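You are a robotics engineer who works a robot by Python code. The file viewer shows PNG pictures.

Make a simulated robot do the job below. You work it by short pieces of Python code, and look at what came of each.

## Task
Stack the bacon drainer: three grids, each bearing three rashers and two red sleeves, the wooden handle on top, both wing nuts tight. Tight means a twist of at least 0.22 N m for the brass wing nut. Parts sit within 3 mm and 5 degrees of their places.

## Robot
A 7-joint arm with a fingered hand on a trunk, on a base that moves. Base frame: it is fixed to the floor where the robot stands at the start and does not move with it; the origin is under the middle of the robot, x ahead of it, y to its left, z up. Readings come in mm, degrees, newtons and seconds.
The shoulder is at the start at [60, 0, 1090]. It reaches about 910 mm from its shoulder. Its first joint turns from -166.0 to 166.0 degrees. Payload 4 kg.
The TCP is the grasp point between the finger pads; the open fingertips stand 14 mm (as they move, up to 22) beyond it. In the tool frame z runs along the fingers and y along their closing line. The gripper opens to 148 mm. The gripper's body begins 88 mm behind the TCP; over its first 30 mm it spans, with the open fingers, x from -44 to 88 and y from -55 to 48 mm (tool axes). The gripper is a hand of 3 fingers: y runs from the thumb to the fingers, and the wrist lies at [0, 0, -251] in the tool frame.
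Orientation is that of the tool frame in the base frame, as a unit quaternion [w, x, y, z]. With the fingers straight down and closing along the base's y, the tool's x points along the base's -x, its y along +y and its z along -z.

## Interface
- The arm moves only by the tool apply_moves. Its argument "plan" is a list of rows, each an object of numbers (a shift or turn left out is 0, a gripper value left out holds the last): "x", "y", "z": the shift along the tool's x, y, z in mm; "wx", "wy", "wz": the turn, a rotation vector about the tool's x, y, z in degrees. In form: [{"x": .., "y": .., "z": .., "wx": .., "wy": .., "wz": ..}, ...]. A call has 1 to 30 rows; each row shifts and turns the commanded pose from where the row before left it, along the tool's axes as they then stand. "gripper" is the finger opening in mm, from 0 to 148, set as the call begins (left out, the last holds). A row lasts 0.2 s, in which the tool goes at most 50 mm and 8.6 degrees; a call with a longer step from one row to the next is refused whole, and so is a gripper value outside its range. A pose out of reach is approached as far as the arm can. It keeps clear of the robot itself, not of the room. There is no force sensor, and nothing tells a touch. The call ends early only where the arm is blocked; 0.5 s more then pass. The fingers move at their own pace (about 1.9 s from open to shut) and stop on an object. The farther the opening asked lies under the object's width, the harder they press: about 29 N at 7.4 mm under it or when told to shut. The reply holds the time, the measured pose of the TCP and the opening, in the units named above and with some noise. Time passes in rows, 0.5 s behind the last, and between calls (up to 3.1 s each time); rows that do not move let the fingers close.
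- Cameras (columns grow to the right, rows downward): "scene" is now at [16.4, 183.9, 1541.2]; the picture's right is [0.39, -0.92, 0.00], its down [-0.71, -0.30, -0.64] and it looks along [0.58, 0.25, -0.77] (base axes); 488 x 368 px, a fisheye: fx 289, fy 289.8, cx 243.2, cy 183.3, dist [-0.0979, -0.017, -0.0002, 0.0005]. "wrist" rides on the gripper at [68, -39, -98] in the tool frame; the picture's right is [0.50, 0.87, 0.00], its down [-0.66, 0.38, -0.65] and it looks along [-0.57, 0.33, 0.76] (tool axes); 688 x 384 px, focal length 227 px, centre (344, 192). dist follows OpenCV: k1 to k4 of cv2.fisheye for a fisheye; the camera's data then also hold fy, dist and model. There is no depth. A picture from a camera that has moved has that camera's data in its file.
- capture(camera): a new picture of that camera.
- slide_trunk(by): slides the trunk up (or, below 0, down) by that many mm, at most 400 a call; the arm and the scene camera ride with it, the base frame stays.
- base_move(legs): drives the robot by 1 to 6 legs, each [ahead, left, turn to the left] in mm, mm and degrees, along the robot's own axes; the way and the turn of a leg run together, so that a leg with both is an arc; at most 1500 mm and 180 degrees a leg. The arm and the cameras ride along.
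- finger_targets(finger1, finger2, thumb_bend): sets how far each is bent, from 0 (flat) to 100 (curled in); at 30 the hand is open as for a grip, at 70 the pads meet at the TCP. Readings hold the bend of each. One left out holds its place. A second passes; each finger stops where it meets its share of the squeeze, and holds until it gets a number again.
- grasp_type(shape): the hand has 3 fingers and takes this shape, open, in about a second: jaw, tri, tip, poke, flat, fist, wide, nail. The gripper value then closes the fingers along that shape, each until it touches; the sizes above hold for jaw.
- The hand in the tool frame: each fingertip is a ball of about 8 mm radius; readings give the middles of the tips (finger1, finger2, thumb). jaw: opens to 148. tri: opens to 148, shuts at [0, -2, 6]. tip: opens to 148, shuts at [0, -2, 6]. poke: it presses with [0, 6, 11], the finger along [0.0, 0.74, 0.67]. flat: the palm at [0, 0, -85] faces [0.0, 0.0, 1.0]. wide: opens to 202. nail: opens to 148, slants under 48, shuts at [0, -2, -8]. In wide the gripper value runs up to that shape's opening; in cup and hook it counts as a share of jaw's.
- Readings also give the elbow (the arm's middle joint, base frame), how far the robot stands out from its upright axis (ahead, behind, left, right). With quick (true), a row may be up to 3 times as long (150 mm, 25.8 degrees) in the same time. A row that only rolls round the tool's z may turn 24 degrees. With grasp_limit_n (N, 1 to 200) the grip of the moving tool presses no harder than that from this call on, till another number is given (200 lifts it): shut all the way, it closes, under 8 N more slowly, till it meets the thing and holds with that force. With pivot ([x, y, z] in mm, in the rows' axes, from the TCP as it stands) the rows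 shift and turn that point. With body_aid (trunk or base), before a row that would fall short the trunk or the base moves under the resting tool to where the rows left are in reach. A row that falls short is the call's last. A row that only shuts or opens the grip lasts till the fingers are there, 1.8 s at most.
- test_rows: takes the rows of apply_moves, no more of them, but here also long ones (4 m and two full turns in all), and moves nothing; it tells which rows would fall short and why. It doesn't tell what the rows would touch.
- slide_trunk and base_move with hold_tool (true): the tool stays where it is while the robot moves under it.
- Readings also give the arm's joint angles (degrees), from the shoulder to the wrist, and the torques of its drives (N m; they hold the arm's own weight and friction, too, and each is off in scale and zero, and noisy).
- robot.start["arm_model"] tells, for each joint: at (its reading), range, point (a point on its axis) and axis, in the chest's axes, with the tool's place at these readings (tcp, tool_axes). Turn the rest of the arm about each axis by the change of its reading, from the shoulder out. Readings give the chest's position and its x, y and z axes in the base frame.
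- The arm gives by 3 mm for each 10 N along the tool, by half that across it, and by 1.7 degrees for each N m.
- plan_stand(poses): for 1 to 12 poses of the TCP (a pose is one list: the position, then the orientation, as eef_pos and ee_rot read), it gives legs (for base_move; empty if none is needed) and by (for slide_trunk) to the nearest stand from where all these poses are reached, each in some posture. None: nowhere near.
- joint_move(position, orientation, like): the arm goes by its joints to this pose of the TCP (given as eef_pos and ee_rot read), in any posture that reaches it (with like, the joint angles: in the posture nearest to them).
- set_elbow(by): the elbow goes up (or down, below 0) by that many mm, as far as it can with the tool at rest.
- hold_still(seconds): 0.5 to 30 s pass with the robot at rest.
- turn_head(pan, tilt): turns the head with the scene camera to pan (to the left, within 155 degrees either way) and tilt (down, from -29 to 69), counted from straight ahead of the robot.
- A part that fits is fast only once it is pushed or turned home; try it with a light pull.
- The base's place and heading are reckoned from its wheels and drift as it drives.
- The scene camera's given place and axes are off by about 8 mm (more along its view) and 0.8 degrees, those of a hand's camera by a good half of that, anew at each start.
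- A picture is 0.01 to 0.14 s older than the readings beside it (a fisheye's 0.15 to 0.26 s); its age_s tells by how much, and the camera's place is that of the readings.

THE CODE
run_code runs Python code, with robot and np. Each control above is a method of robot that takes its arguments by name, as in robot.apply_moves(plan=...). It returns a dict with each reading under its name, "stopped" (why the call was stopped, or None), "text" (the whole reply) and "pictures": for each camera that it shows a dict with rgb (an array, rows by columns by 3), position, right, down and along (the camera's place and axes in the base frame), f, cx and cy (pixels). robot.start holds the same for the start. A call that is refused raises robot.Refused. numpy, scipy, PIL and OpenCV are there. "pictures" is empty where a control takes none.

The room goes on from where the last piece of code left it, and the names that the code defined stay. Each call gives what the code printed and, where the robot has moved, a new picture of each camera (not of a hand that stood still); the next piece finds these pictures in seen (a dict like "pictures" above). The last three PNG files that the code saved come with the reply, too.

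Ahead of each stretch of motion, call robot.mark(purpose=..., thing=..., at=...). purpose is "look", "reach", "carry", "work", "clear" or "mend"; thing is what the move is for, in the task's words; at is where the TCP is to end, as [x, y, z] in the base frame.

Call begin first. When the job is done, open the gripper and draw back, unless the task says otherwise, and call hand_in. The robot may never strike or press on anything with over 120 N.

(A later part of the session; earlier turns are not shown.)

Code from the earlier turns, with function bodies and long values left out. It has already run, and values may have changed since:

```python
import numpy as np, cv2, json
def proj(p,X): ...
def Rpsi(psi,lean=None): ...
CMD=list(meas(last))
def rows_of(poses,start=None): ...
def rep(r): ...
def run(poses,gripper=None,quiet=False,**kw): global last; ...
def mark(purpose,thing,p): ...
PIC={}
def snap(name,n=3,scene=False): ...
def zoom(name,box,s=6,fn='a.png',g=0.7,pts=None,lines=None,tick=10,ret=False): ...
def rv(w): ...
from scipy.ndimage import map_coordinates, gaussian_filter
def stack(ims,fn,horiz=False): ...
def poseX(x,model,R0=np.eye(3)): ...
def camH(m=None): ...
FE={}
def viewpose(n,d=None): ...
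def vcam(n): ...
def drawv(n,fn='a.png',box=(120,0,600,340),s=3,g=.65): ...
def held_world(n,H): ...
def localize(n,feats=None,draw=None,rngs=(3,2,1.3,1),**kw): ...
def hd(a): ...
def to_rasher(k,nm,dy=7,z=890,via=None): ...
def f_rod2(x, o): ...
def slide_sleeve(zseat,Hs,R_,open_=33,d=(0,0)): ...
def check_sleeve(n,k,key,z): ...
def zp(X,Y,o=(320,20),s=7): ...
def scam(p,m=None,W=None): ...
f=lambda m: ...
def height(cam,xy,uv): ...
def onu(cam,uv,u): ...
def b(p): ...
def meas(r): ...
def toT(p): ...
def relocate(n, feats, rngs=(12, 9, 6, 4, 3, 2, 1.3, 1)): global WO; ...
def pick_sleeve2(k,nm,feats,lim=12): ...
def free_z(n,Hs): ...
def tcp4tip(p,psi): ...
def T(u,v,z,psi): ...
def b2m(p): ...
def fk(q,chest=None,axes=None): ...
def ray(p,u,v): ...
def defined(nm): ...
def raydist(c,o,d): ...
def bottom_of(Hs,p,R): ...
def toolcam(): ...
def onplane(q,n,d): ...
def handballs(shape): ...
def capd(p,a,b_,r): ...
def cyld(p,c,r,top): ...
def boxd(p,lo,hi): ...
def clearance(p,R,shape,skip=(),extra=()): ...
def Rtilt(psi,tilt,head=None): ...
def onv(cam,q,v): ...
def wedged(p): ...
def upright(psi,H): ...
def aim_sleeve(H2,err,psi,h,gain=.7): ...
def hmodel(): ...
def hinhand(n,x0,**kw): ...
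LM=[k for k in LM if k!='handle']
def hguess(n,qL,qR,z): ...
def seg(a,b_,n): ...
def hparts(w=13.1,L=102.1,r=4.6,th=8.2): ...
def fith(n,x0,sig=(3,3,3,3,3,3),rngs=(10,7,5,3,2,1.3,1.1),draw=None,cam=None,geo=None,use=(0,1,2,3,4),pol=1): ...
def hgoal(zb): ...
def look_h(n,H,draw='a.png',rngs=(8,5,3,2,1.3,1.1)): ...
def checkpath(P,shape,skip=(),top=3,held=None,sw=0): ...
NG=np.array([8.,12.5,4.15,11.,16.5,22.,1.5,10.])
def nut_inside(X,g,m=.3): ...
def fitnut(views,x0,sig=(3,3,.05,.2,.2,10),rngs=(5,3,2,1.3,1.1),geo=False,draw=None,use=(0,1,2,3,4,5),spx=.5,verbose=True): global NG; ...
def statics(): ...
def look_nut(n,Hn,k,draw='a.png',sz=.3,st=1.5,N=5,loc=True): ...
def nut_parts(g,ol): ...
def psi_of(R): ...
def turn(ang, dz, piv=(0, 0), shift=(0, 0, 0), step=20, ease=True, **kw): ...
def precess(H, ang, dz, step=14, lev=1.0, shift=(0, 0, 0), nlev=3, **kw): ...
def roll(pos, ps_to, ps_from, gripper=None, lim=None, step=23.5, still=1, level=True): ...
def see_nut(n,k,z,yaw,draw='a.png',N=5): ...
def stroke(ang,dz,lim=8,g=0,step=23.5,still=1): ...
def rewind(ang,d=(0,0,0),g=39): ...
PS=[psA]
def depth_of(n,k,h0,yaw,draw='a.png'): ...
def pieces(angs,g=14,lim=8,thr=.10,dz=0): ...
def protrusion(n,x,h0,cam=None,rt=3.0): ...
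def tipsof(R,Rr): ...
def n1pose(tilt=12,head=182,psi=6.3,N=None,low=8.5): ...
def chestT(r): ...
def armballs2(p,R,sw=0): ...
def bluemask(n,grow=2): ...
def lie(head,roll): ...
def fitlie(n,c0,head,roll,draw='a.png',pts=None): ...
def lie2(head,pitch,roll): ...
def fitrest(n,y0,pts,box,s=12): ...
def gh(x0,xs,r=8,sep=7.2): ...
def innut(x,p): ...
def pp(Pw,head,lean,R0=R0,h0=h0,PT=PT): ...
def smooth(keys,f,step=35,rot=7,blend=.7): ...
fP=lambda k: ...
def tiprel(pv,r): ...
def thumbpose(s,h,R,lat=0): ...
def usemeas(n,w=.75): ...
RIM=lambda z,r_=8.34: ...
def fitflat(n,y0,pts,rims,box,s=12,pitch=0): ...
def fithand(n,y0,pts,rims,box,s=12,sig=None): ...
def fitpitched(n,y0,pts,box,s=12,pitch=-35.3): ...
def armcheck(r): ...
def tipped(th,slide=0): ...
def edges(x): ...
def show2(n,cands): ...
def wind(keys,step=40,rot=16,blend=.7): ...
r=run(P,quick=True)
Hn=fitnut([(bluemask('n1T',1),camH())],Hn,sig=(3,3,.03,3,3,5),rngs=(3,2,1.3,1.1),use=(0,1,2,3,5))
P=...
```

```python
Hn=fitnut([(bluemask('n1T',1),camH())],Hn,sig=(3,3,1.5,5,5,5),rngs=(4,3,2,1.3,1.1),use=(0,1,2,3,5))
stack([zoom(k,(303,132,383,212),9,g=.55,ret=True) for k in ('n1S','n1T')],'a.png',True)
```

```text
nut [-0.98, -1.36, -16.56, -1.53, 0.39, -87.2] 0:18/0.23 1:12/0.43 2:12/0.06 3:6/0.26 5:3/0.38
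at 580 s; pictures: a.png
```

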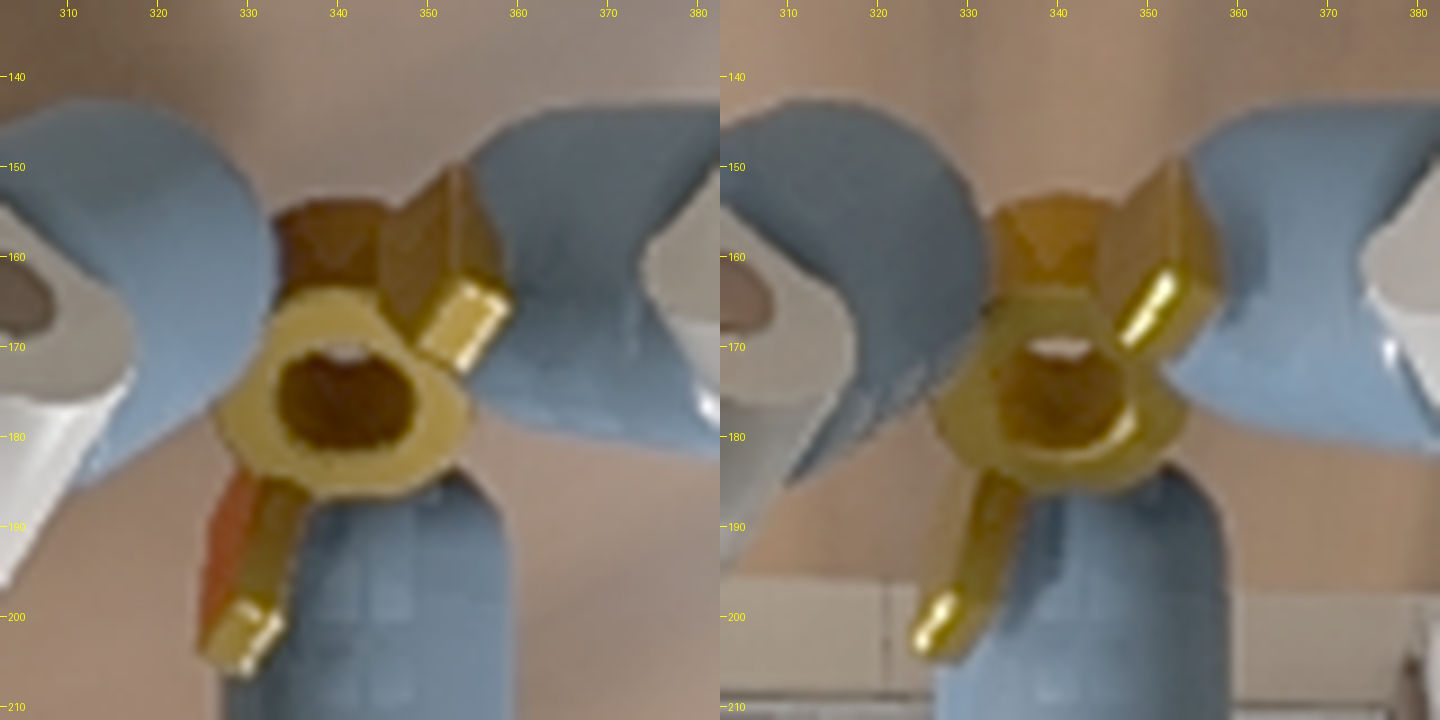

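```python
mark('carry','brass wing nut',[582,426,1016])
r=run(P,quick=True); PS[0]+=126; armcheck(r); print(r['fingertips'])
Hn[2]=-16.3
snap('n1U',5); Hn=fitnut([(bluemask('n1U',1),camH())],Hn,sig=(3,3,.03,3,3,5),rngs=(3,2,1.3,1.1),use=(0,1,2,3,5))
PIC['n1U']['held']=[('nut',Hn)]; PIC['n1U']['static']=statics(); PIC['n1U']['sig']=[3,3,1,.12,.12,.4]
localize('n1U',feats=LM+['G3','pink','H'],rngs=(6,4,3,2,1.3,1)); M=held_world('n1U',Hn); print('nut bottom - rod top',M[:3,3]-FE['rodL']['x'][:3],np.degrees(M[:2,2]))
drawv('n1U','b.png'); cam=vcam('n1U')
zoom('n1U',(303,115,383,212),10,g=.55,pts=proj(cam,f_rod2(FE['rodL']['x'],cam['position'])[0]))
```

```text
t 584.1 stop None pos [ 579.3  428.1 1011.7] err [-2.7  2.1 -4.3] psi 96.7 rerr [-0.13, -0.1, 0.06] gap 12.1 q [-88.3, 47.5, -73.7, 52.5, 46.7, 104.2, -60.4]
elbow [ 347.   225.2 1160.2] wrist [ 578.9  428.6 1262.7] upper-signs 159 fore-signs 261 shelf 232
[[12.4, 5.1, 4.5], [-12.4, 6.7, 5.8], [0.4, -14.8, 6.1]]
nut [-0.62, -1.37, -16.3, 1.65, -0.21, -86.0] 0:15/0.17 1:9/0.38 2:11/0.08 3:3/0.14 5:4/0.26
n1U [0.62, -1.16, -0.72, 0.06, 0.03, 0.36] sd [0.12, 0.21, 0.31] vs cmd [-1.4 -0.1 -3.8] [-0.02, -0.05, 0.43] n 396
nut bottom - rod top [ 1.1 -0.9  6.9] [ 1.1 -1. ]
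at 584 s; pictures: scene, wrist, b.png, a.png
```

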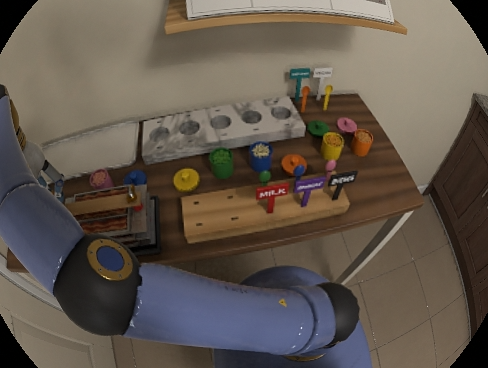

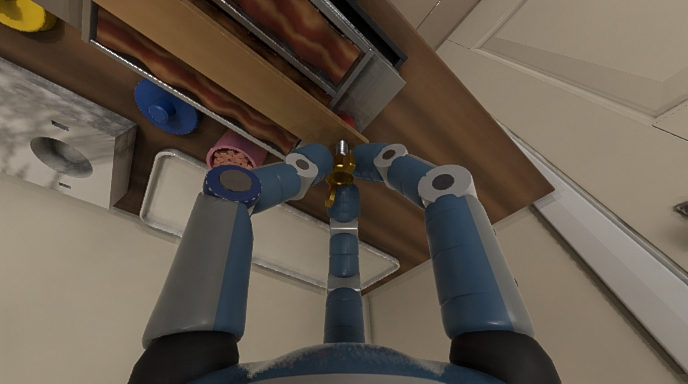

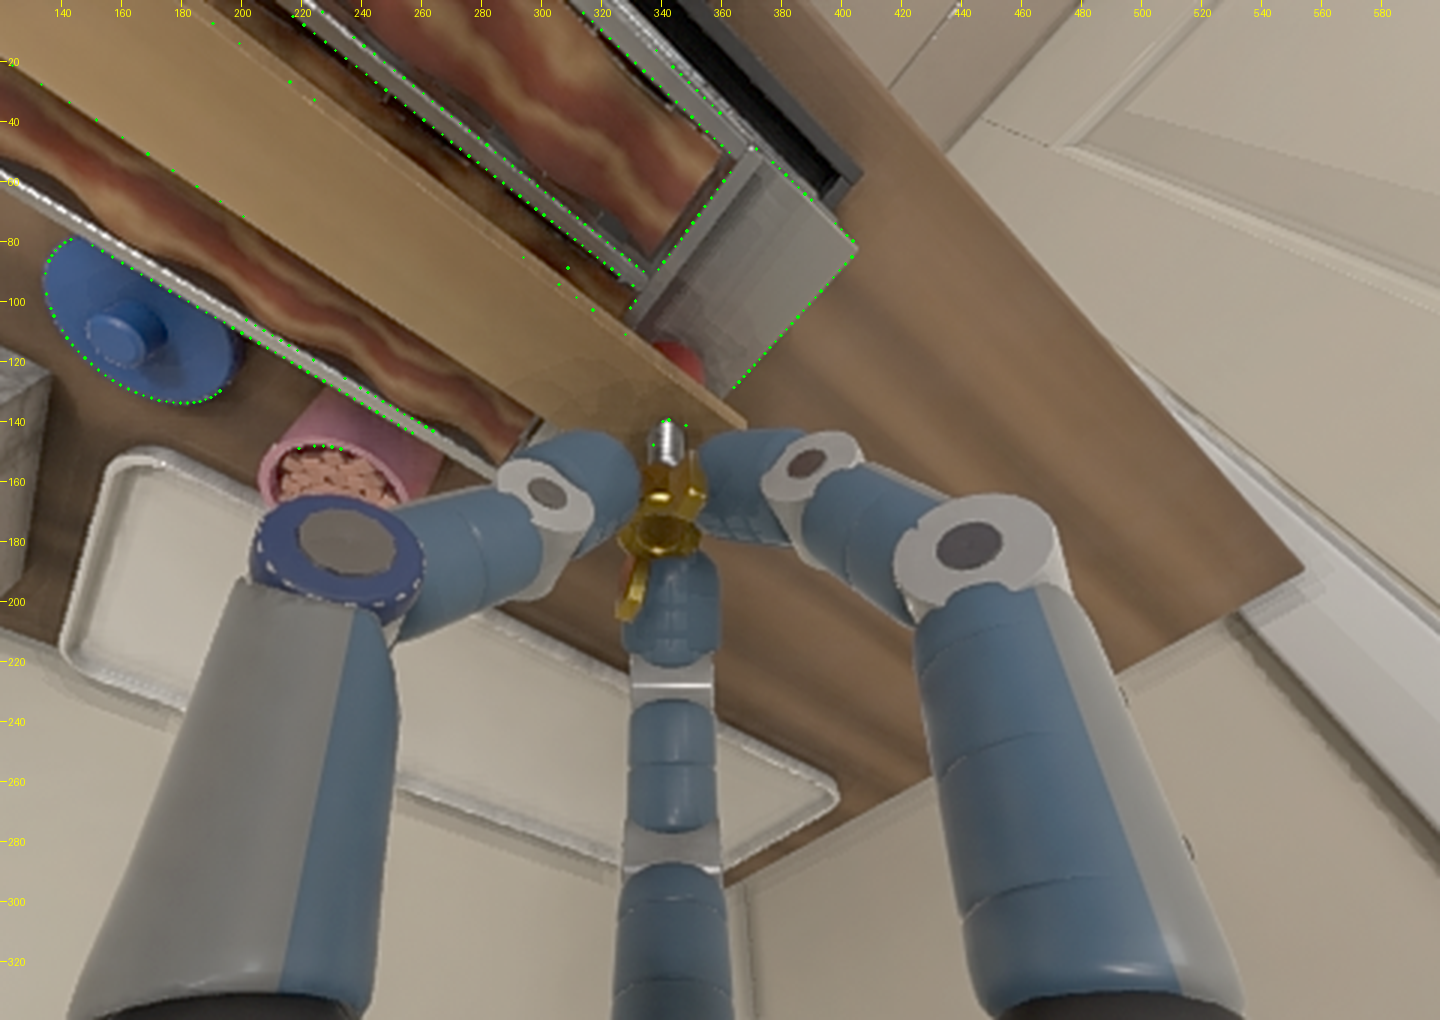

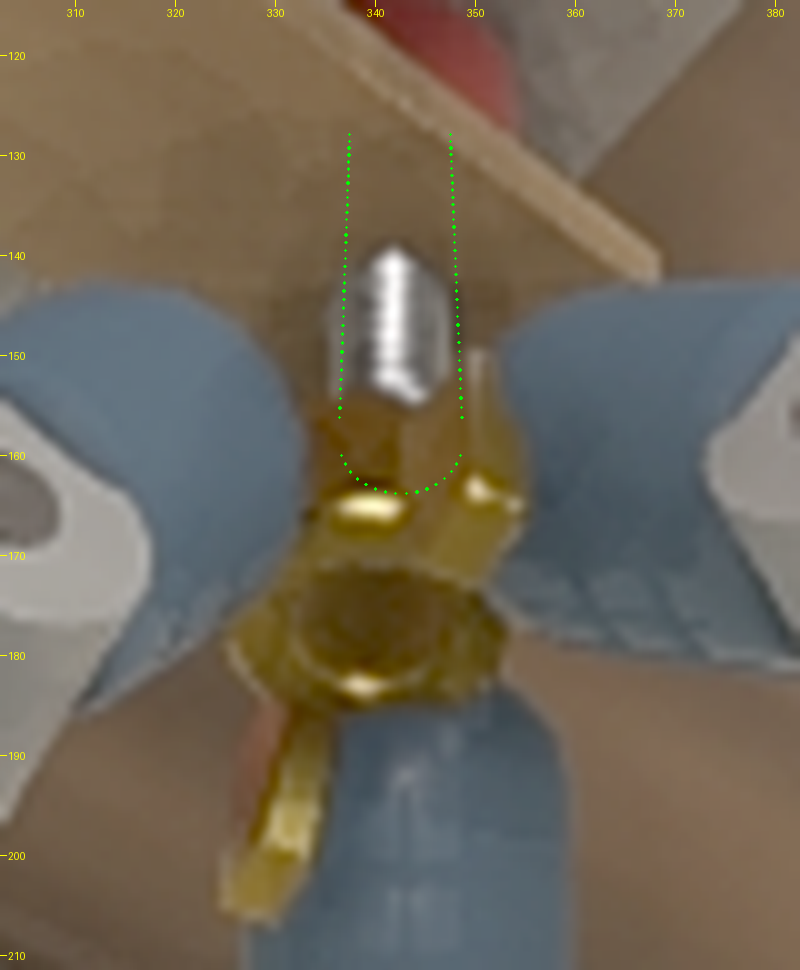

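```python
def rodpix(n,rows=(143,152)):
    im=gaussian_filter(PIC[n]['rgb'].astype(float),(.5,.4,0)); bl=im[rows[0]:rows[1],330:354]; s=(bl[...,2]/(bl.sum(2)+1)).mean(0)
    xs=np.arange(330,354,.05); s=np.interp(xs,np.arange(330,354),s); bg=min(s[(xs>331)&(xs<335)].min(),s[(xs>348)&(xs<352)].min()); th=(bg+np.median(s[(xs>338)&(xs<345)]))/2
    j=np.argmin(abs(xs-341.5)); a=j; b_=j
    while a>0 and s[a]>th: a-=1
    while b_<len(xs)-1 and s[b_]>th: b_+=1
    cam=vcam(n); zs=np.arange(972,990,.5); q=proj(cam,np.c_[np.tile(FE['rodL']['x'][:2],(len(zs),1)),zs]); xm=np.interp(np.mean(rows),q[:,1],q[:,0])
    print('rod edges %.1f %.1f centre %.2f model %.2f'%(xs[a],xs[b_],(xs[a]+xs[b_])/2,xm)); return ((xs[a]+xs[b_])/2-xm)/1.55
def lookL(n,H,rows=(146,152)):
    snap(n,5); H=fitnut([(bluemask(n,1),camH())],H,sig=(3,3,.03,2,2,5),rngs=(3,2,1.3,1.1),use=(0,1,2,3,5))
    PIC[n]['held']=[('nut',H)]; PIC[n]['static']=statics(); PIC[n]['sig']=[2,2,.8,.1,.1,.3]
    localize(n,feats=LM+['G3','pink','H'],rngs=(4,3,2,1.3,1)); M=held_world(n,H); e=M[:3,3]-FE['rodL']['x'][:3]; dl=rodpix(n,rows)
    rt=hd(PS[0]+30); aw=hd(PS[0]-60); print('nut-rod: right %.2f (by edges %.2f) away %.2f up %.2f tilt'%(e@rt,e@rt-dl,e@aw,e[2]),np.degrees(M[:2,2]))
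    cH=camH(); ol=rv(H[3:]).T@(cH['position']-H[:3]); cam=vcam(n)
    q=np.vstack([proj(cam,f_rod2(FE['rodL']['x'],cam['position'])[0])]+[proj(cH,poseX(H,P_[:2])[0]) for P_ in nut_parts(NG,ol)[:4]])
    stack([zoom(n,(308,130,378,212),10,g=.55,ret=True,pts=q),zoom(n,(308,130,378,212),10,g=.55,ret=True)],'a.png',True); return H,np.array([e@rt-dl,e@aw,e[2]])
print(rodpix('n1U'))
goal=CMD[0]+0.85*hd(127)-0.35*hd(37)+[0,0,-6.6]; mark('carry','brass wing nut',goal)
r=run([(np.r_[goal[:2],CMD[0][2]-3.5],CMD[1]),(goal,CMD[1])]); print(r['joint torques'],r['fingertips'])
Hn,e=lookL('n1V',Hn)
```

```text
rod edges 335.6 347.6 centre 341.58 model 342.56
-0.6330909501414885
t 584.7 stop None pos [ 577.6  426.4 1005.4] err [-3.6 -0.1 -4. ] psi 96.6 rerr [0.19, -0.26, -0.05] gap 12.0 q [-89.7, 47.2, -74.0, 55.0, 46.3, 102.8, -61.0]
[0.16, -15.61, -4.94, -4.4, -0.06, 0.01, 0.0] [[12.4, 5.2, 6.0], [-12.4, 6.7, 5.8], [0.4, -14.8, 6.1]]
nut [-0.53, -1.69, -16.3, 0.85, -1.5, -85.59] 0:18/0.30 1:8/0.37 2:11/0.13 3:3/0.22 5:4/0.52
n1V [0.45, -1.49, -1.05, 0.06, 0.04, 0.32] sd [0.1, 0.18, 0.26] vs cmd [-2.2 -1.6 -3.7] [0.17, -0.11, 0.26] n 399
rod edges 337.2 346.3 centre 341.70 model 342.35
nut-rod: right -1.36 (by edges -0.94) away -1.21 up 0.43 tilt [-0.3 -1.7]
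at 585 s; pictures: scene, wrist, a.png
```

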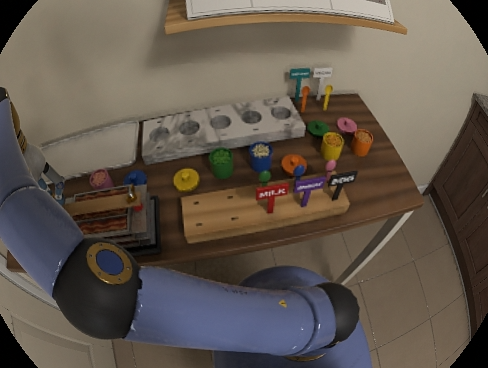

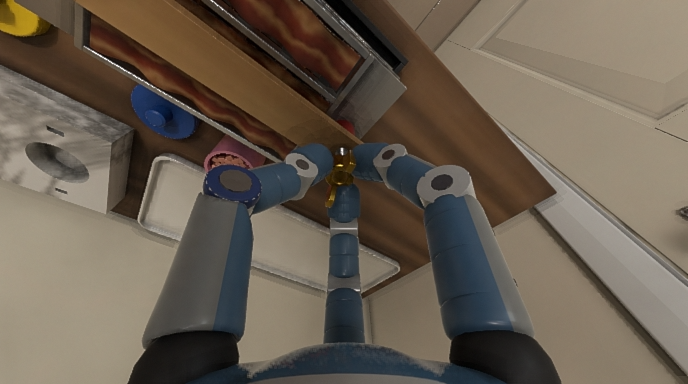

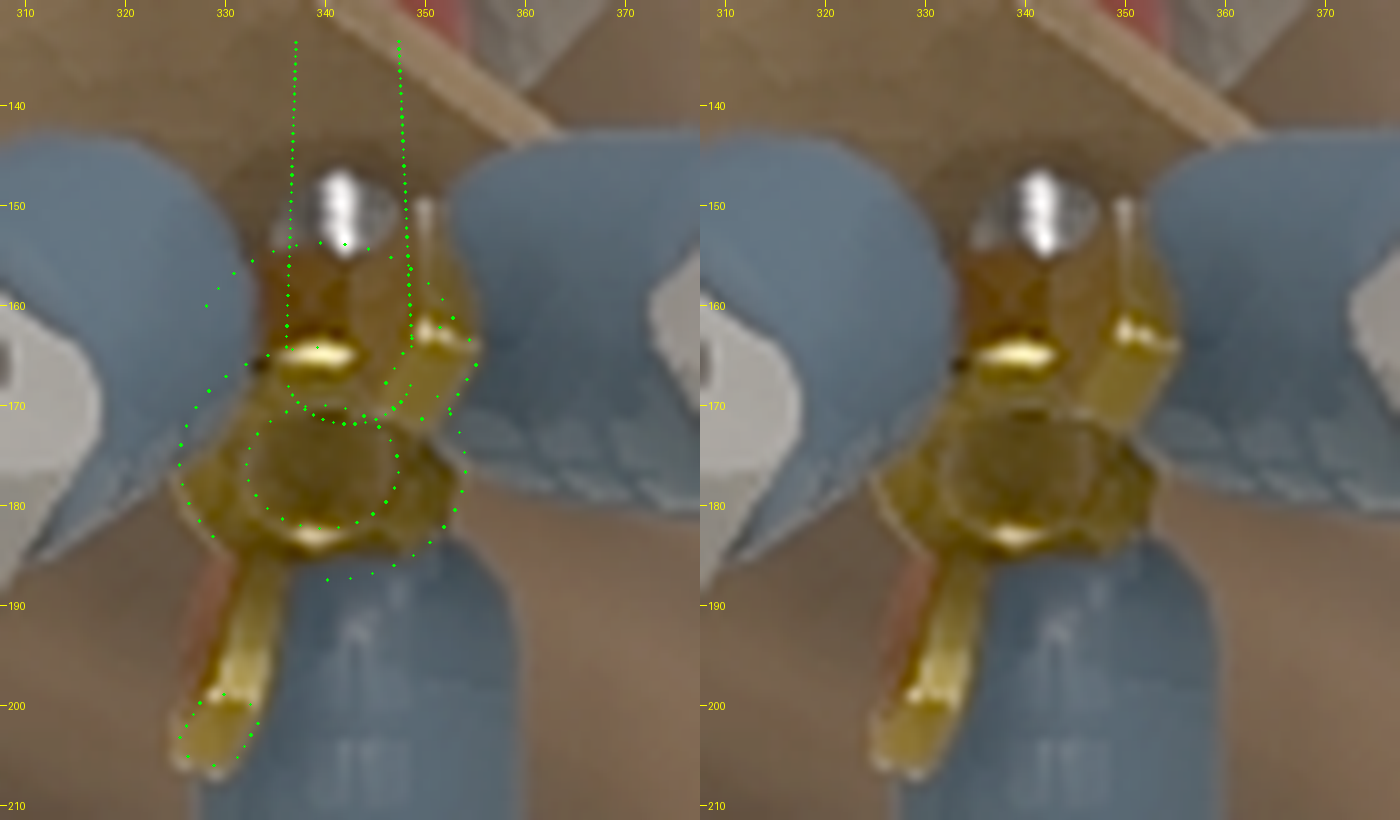

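```python
goal=CMD[0]+1.2*hd(127)+1.3*hd(37)+[0,0,0.4]; mark('carry','brass wing nut',goal)
r=run([(goal,CMD[1])]); print(r['joint torques'],r['fingertips'])
Hn,e=lookL('n1W',Hn,rows=(150,153))
```

```text
t 585.2 stop None pos [ 579.6  427.2 1007.9] err [-1.9 -1.  -1.9] psi 96.7 rerr [0.08, -0.24, 0.06] gap 12.0 q [-89.1, 47.4, -73.7, 54.1, 46.5, 103.1, -60.8]
[0.25, -15.07, -4.59, -4.03, 0.06, -0.03, 0.01] [[12.4, 5.2, 6.0], [-12.4, 6.7, 5.8], [0.4, -14.8, 6.1]]
nut [-0.67, -1.66, -16.3, 0.77, -1.56, -86.22] 0:15/0.19 1:9/0.48 2:14/0.12 3:3/0.38 5:3/0.02
n1W [0.29, -1.58, -0.78, 0.07, 0.06, 0.33] sd [0.1, 0.19, 0.27] vs cmd [-1.4 -2.4 -2.8] [0.13, -0.08, 0.33] n 392
rod edges 335.3 347.3 centre 341.28 model 342.18
nut-rod: right -1.34 (by edges -0.75) away 0.17 up 1.68 tilt [-0.4 -1.7]
at 585 s; pictures: scene, wrist, a.png
```

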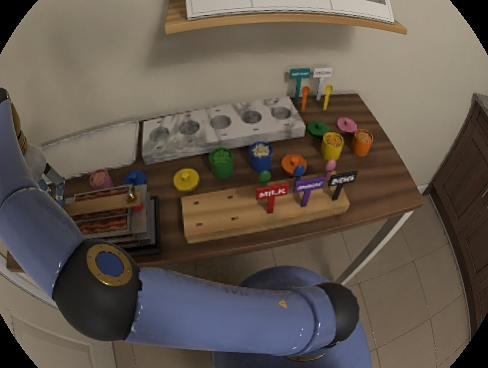

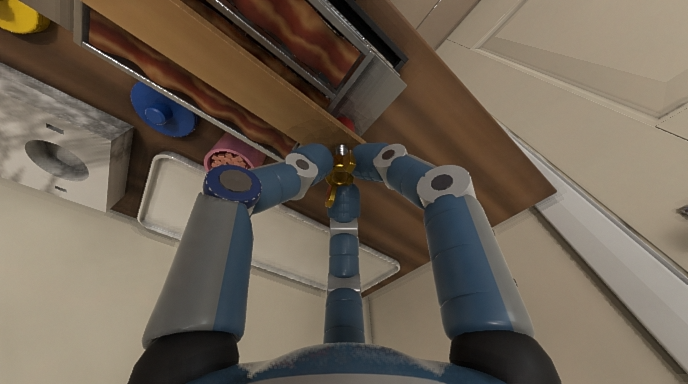

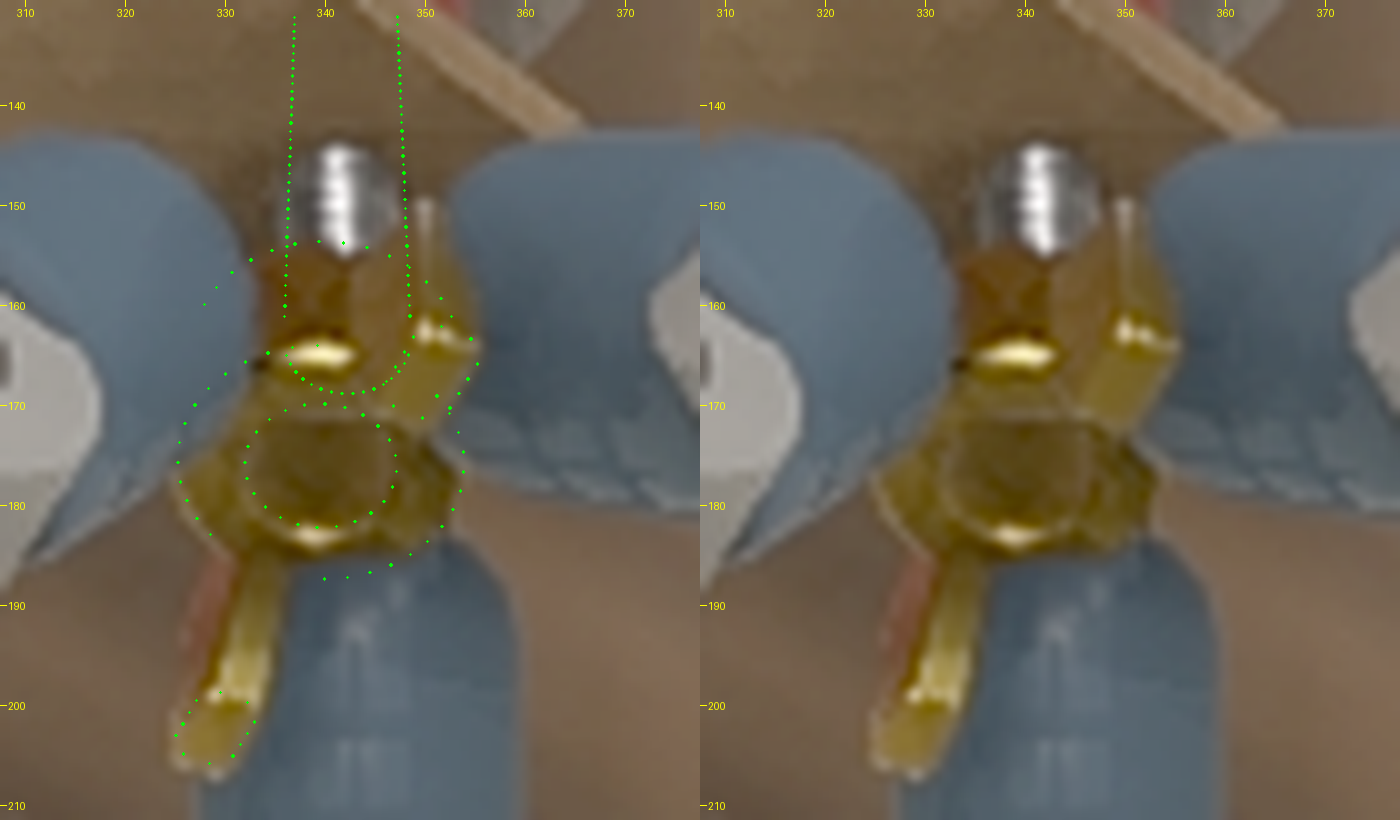

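```python
Hn,e=lookL('L20',Hn,rows=(150,153)); print(Hn,e); print(viewpose('L20')[0])
```

```text
nut [-1.13, -2.16, -16.3, -1.13, -1.1, -86.27] 0:14/0.21 1:6/0.17 2:13/0.10 3:3/0.36 5:3/0.06
L20 [0.29, -1.58, -0.77, 0.06, 0.06, 0.33] sd [0.1, 0.18, 0.27] vs cmd [-1.4 -2.4 -2.8] [0.13, -0.08, 0.33] n 395
rod edges 335.2 347.4 centre 341.25 model 342.19
nut-rod: right -1.99 (by edges -1.39) away 0.37 up 1.69 tilt [-1.5 -0.3]
[ -1.1  -2.2 -16.3  -1.1  -1.1 -86.3] [-1.4  0.4  1.7]
[ 580.2  425.8 1007. ]
at 585 s; pictures: a.png
```

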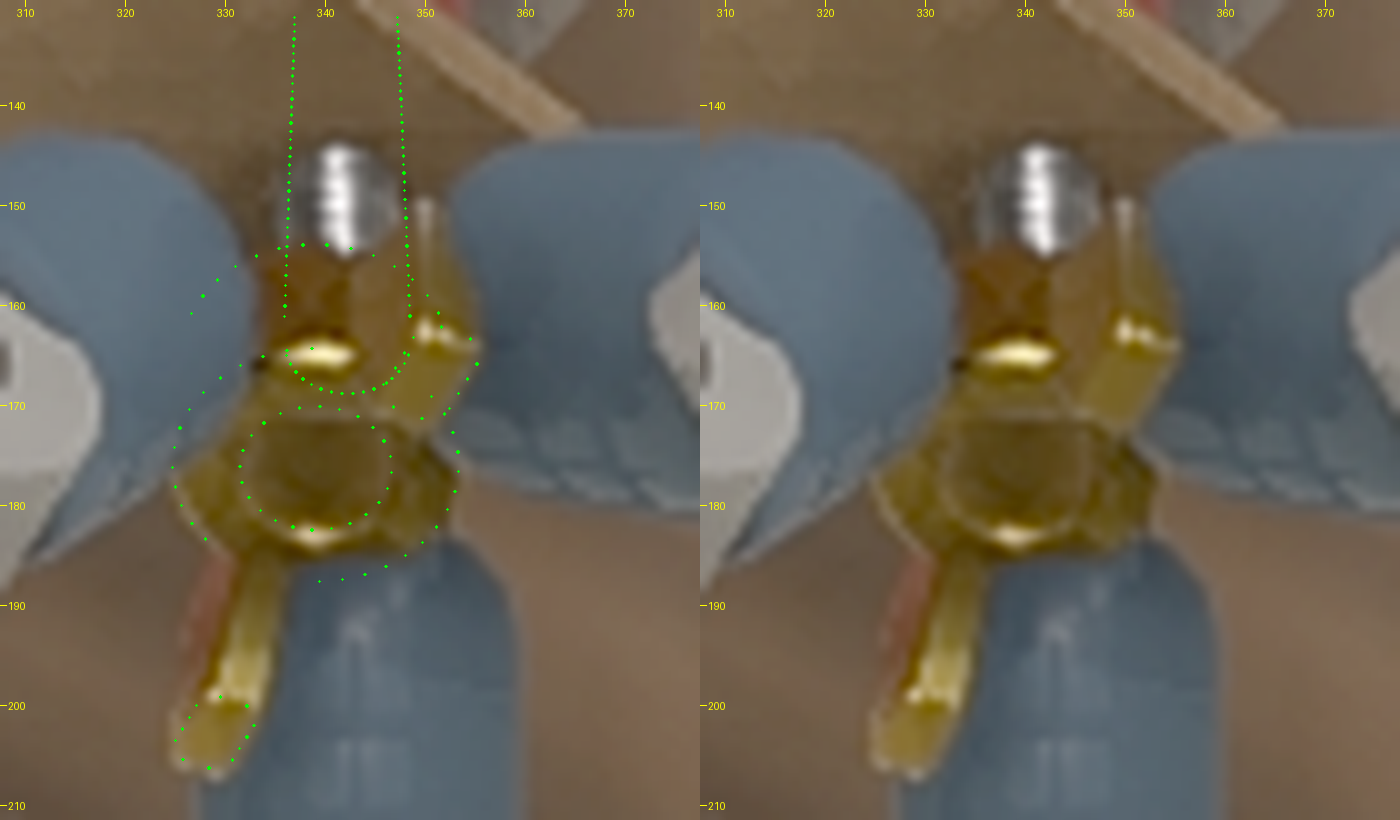

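```python
p=CMD[0]+1.7*hd(127)+[0,0,-.4]
mark('carry','brass wing nut',np.array([581.0,428.0,994.]))
r=run([(p,CMD[1])]); print(r['joint torques'],r['fingertips'])
Hn,e=lookL('L21',Hn,rows=(150,153)); print(Hn,e); print(viewpose('L21')[0])
```

```text
t 585.7 stop None pos [ 577.   429.8 1006.7] err [-3.5  0.2 -2.7] psi 96.7 rerr [0.08, -0.24, 0.06] gap 12.0 q [-89.1, 47.5, -73.6, 53.9, 46.6, 103.1, -60.5]
[0.32, -15.39, -4.69, -4.09, 0.05, -0.01, 0.0] [[12.2, 6.4, 6.3], [-12.4, 6.7, 5.8], [0.4, -14.8, 6.1]]
nut [-0.95, -1.71, -16.3, -0.08, -0.51, -85.88] 0:16/0.19 1:8/0.21 2:11/0.09 3:3/0.37 5:4/0.40
L21 [0.98, -2.02, -0.97, 0.08, 0.07, 0.31] sd [0.1, 0.19, 0.27] vs cmd [-1.2 -2.3 -2.8] [0.12, -0.09, 0.31] n 397
rod edges 330.0 345.3 centre 337.63 model 339.81
nut-rod: right -0.01 (by edges 1.40) away 0.23 up 1.26 tilt [-0.4 -0.4]
[ -1.   -1.7 -16.3  -0.1  -0.5 -85.9] [1.4 0.2 1.3]
[ 579.3  427.2 1006.6]
at 586 s; pictures: scene, wrist, a.png
```

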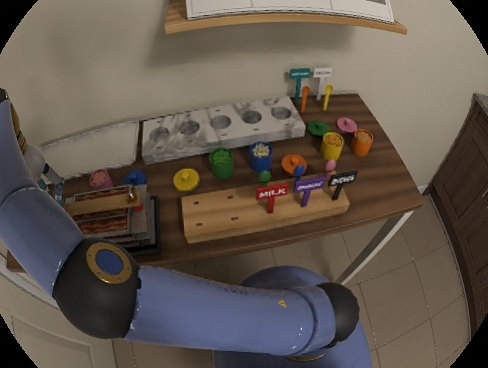

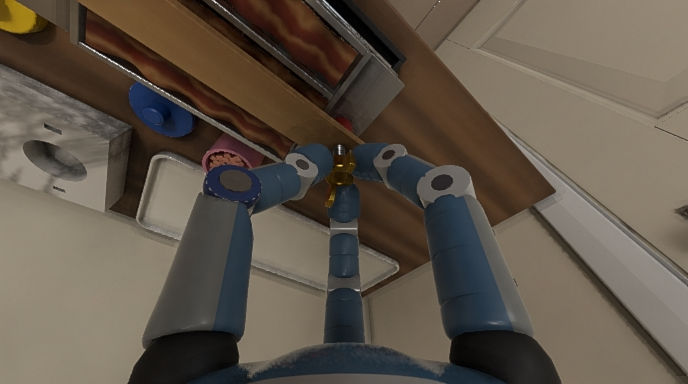

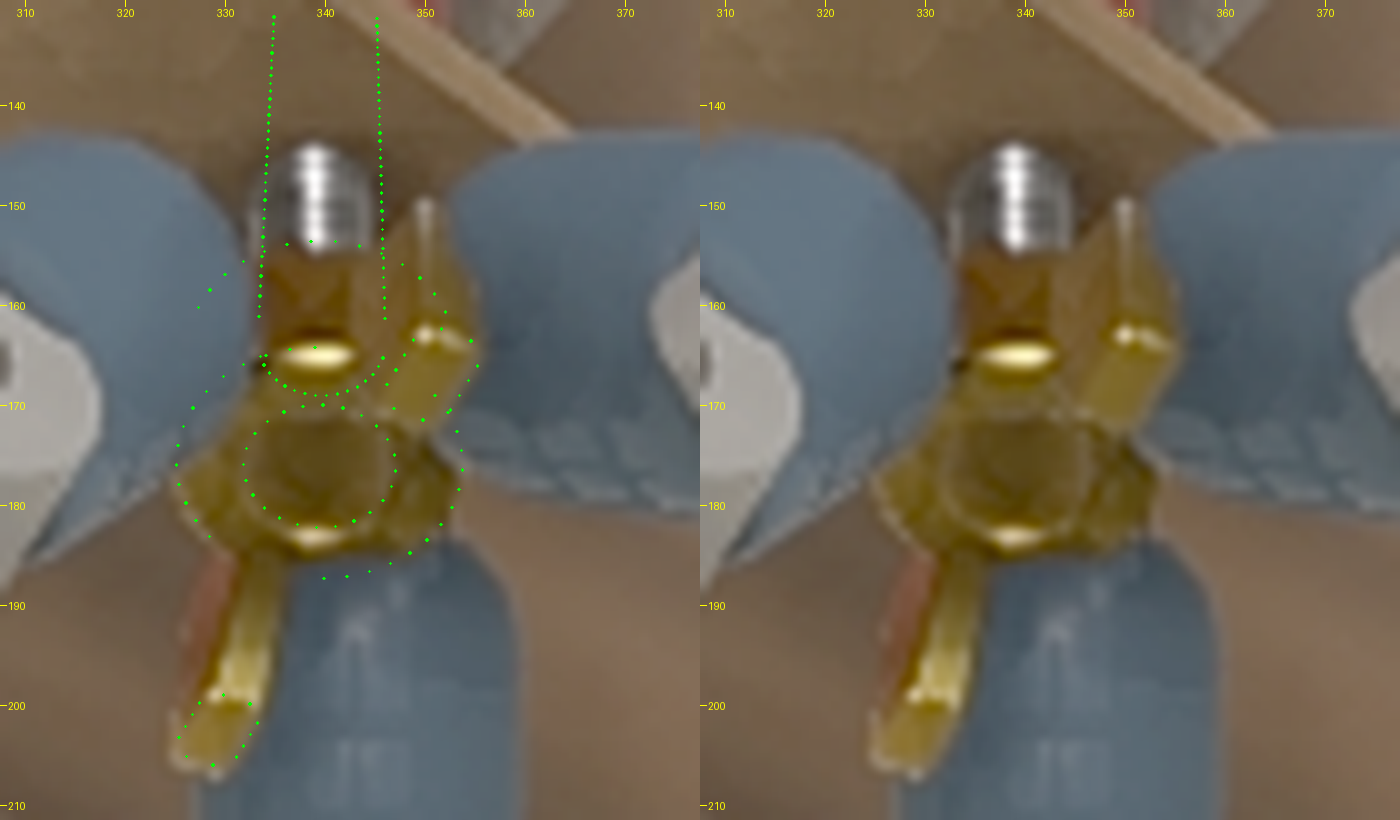

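```python
p0=CMD[0].copy()
r=run([(p0+.15*hd(37)+[0,0,-2.2],CMD[1]),(p0+.3*hd(37)+[0,0,-4.8],CMD[1])]); print(r['joint torques'],r['fingertips'])
Hn,e=lookL('L22',Hn,rows=(146,148)); print(Hn,e); print(viewpose('L22')[0])
```

```text
t 586.4 stop None pos [ 576.1  429.1 1003.9] err [-4.7 -0.6 -0.7] psi 96.7 rerr [0.18, -0.37, 0.06] gap 12.7 q [-89.7, 47.4, -73.7, 54.9, 46.4, 102.4, -60.7]
[0.94, -12.71, -3.86, -2.74, -0.42, 0.34, 0.03] [[11.1, 6.3, 6.0], [-12.4, 6.7, 5.8], [0.4, -14.8, 6.1]]
nut [0.75, -2.97, -16.3, 2.69, -3.63, -79.76] 0:9/0.14 1:11/0.45 2:9/0.20 3:5/0.06 5:3/0.51
L22 [0.38, -1.59, -0.16, 0.06, 0.05, 0.23] sd [0.1, 0.17, 0.23] vs cmd [-2.5 -2.2 -0.6] [0.16, -0.2, 0.28] n 389
rod edges 330.0 342.1 centre 336.05 model 338.44
nut-rod: right 1.78 (by edges 3.32) away 1.50 up -1.31 tilt [ 0.1 -4.3]
[  0.8  -3.  -16.3   2.7  -3.6 -79.8] [ 3.3  1.5 -1.3]
[ 578.2  427.6 1004. ]
at 586 s; pictures: scene, wrist, a.png
```

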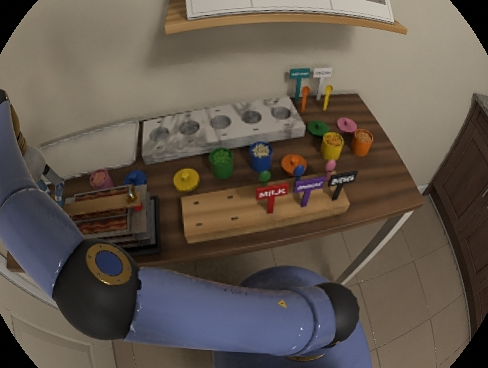

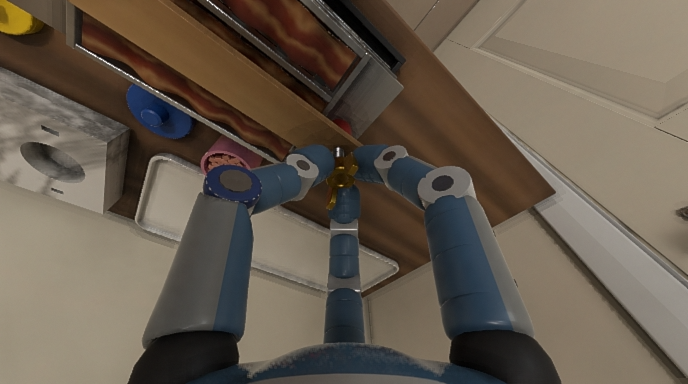

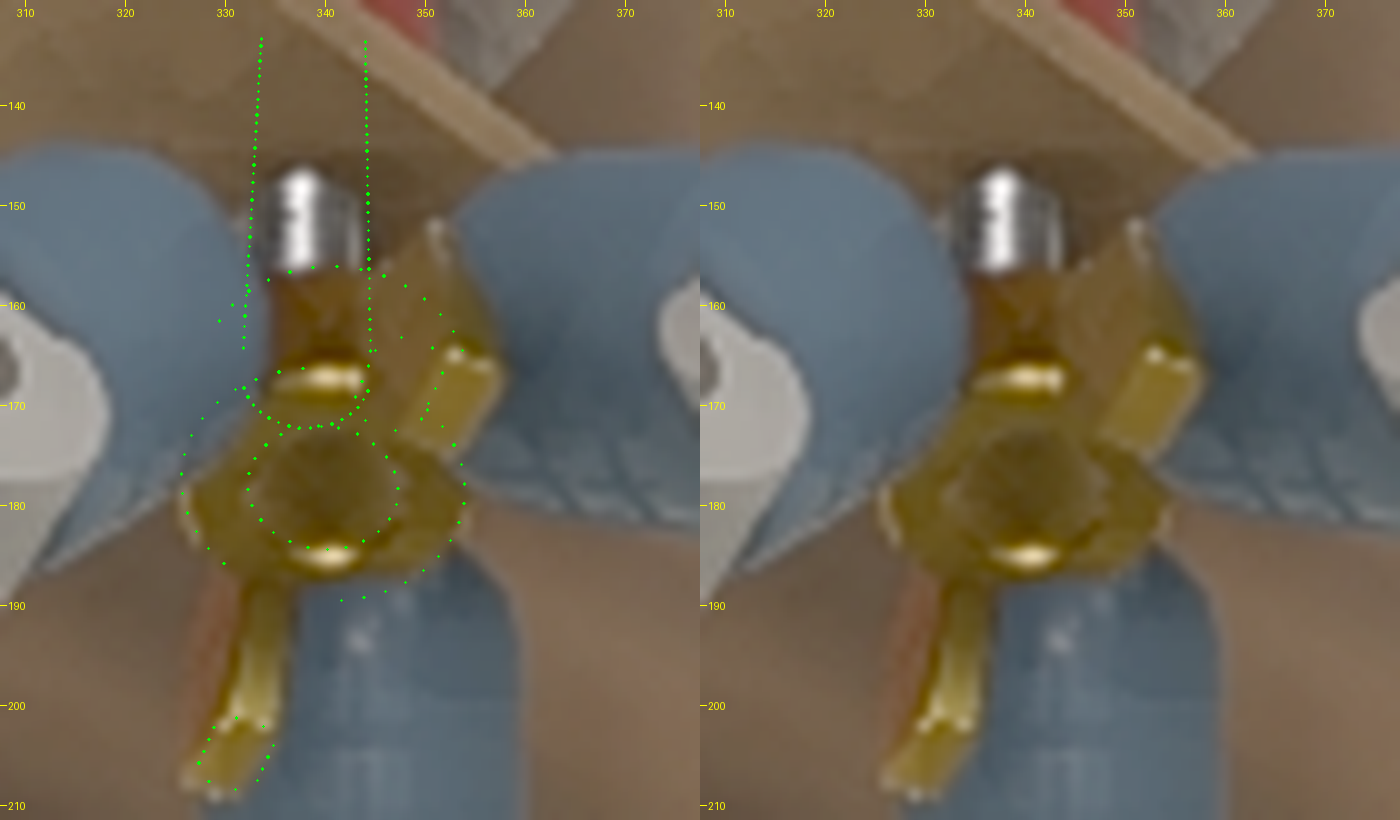

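```python
mark('mend','brass wing nut',np.array([581.0,428.0,1008.]))
p1=np.r_[(p0+.3*hd(37)-1.2*hd(127))[:2],1008.2]
r=run([(np.r_[CMD[0][:2],1007.6],CMD[1]),(p1,CMD[1])]); print(r['joint torques'],r['fingertips'])
Hn,e=lookL('L23',np.array([-.5,-2,-16.,0,-1,-84.]),rows=(151,154)); print(Hn,e); print(viewpose('L23')[0])
```

```text
t 587.1 stop None pos [ 578.   429.8 1004.4] err [-3.4  1.  -3.8] psi 96.5 rerr [-0.03, -0.23, -0.16] gap 12.6 q [-89.4, 47.3, -73.5, 54.5, 46.3, 102.8, -60.6]
[0.24, -15.61, -4.75, -4.12, 0.0, 0.02, 0.0] [[11.1, 6.3, 6.0], [-12.4, 6.7, 5.8], [0.4, -14.8, 6.1]]
nut [0.03, -2.23, -16.0, 0.05, -1.01, -87.15] 0:12/0.37 1:10/0.32 2:12/0.06 3:2/0.14 5:1/0.68
L23 [-0.16, -2.31, -0.64, 0.07, 0.07, 0.36] sd [0.1, 0.19, 0.27] vs cmd [-2.2 -2.2 -2.9] [0.07, -0.07, 0.3] n 401
rod edges 330.0 345.9 centre 337.95 model 340.47
nut-rod: right 0.15 (by edges 1.77) away 0.72 up 0.28 tilt [-0.6 -0.8]
[  0.   -2.2 -16.    0.1  -1.  -87.1] [1.8 0.7 0.3]
[ 579.2  426.6 1005.3]
at 587 s; pictures: scene, wrist, a.png
```

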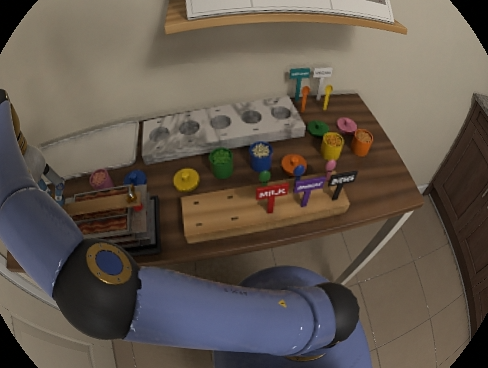

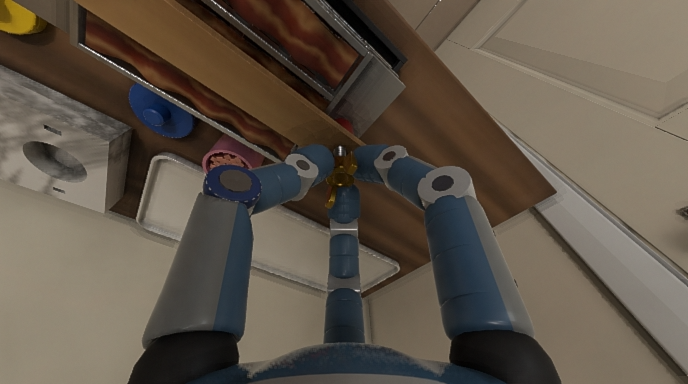

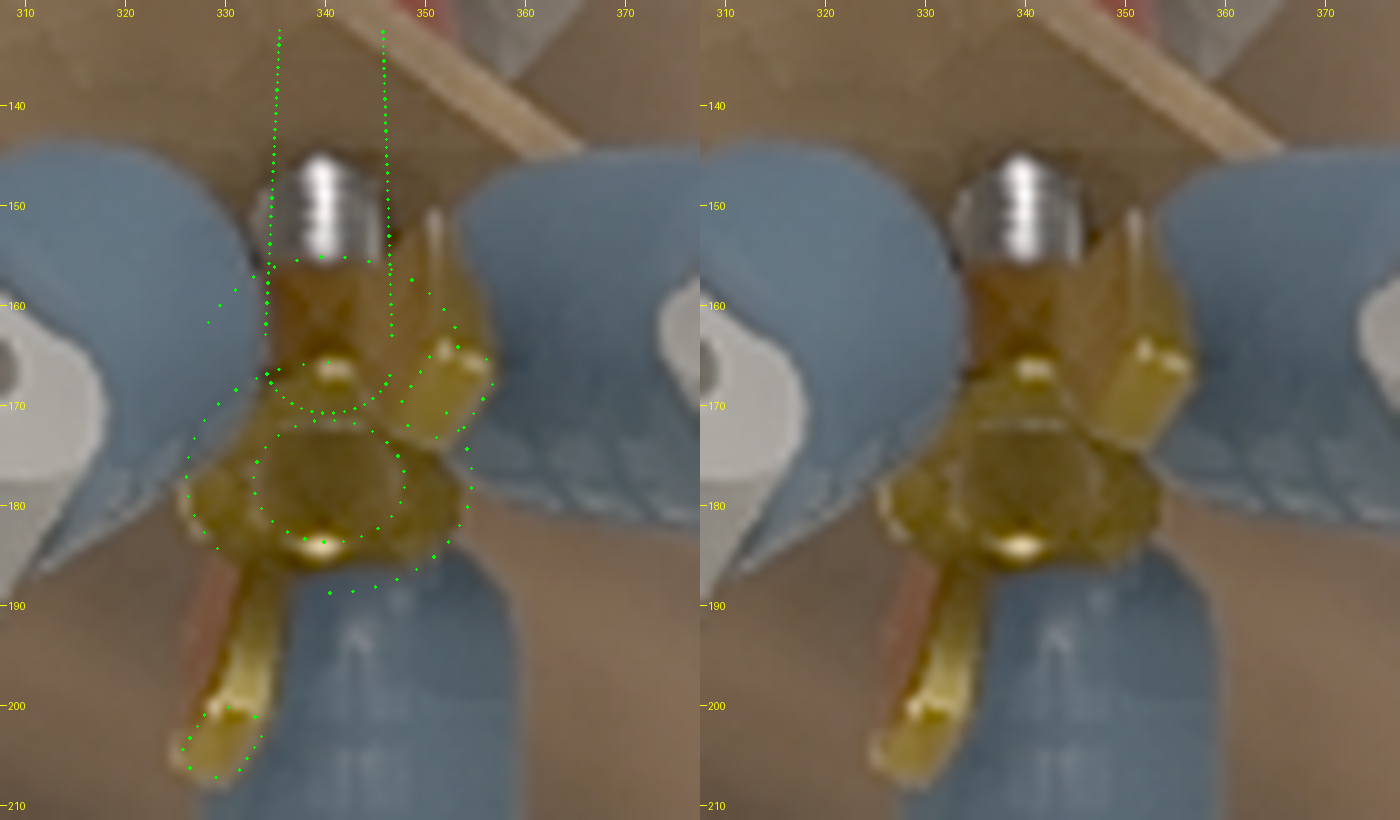

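```python
mark('carry','brass wing nut',np.array([581.0,428.0,994.]))
p2=CMD[0]-.7*hd(127)-.5*hd(37)
r=run([(p2,CMD[1]),(p2+[0,0,-1.2],CMD[1]),(p2+[0,0,-2.6],CMD[1])]); print(r['joint torques'],r['fingertips'])
Hn,e=lookL('L24',Hn,rows=(151,154)); print(Hn,e); print(viewpose('L24')[0])
```

```text
t 588.0 stop None pos [ 578.8  428.1 1002.5] err [-2.7  0.1 -3.1] psi 96.7 rerr [0.08, -0.24, 0.06] gap 12.6 q [-89.8, 47.1, -73.6, 55.5, 46.0, 102.1, -61.1]
[0.64, -15.37, -4.97, -4.15, -0.3, 0.18, 0.02] [[11.1, 6.3, 6.0], [-12.4, 6.7, 5.8], [0.4, -14.8, 6.1]]
nut [0.21, -2.02, -16.0, 0.87, -0.99, -86.79] 0:17/0.21 1:8/0.25 2:11/0.14 3:3/0.17 5:4/0.50
L24 [0.51, -2.23, -0.95, 0.06, 0.07, 0.23] sd [0.1, 0.17, 0.23] vs cmd [-1.8 -2.7 -2.8] [0.14, -0.11, 0.28] n 378
rod edges 334.9 347.5 centre 341.20 model 342.52
nut-rod: right -0.98 (by edges -0.13) away 0.22 up -2.19 tilt [-0.  -1.3]
[  0.2  -2.  -16.    0.9  -1.  -86.8] [-0.1  0.2 -2.2]
[ 579.7  425.2 1002.8]
at 588 s; pictures: scene, wrist, a.png
```

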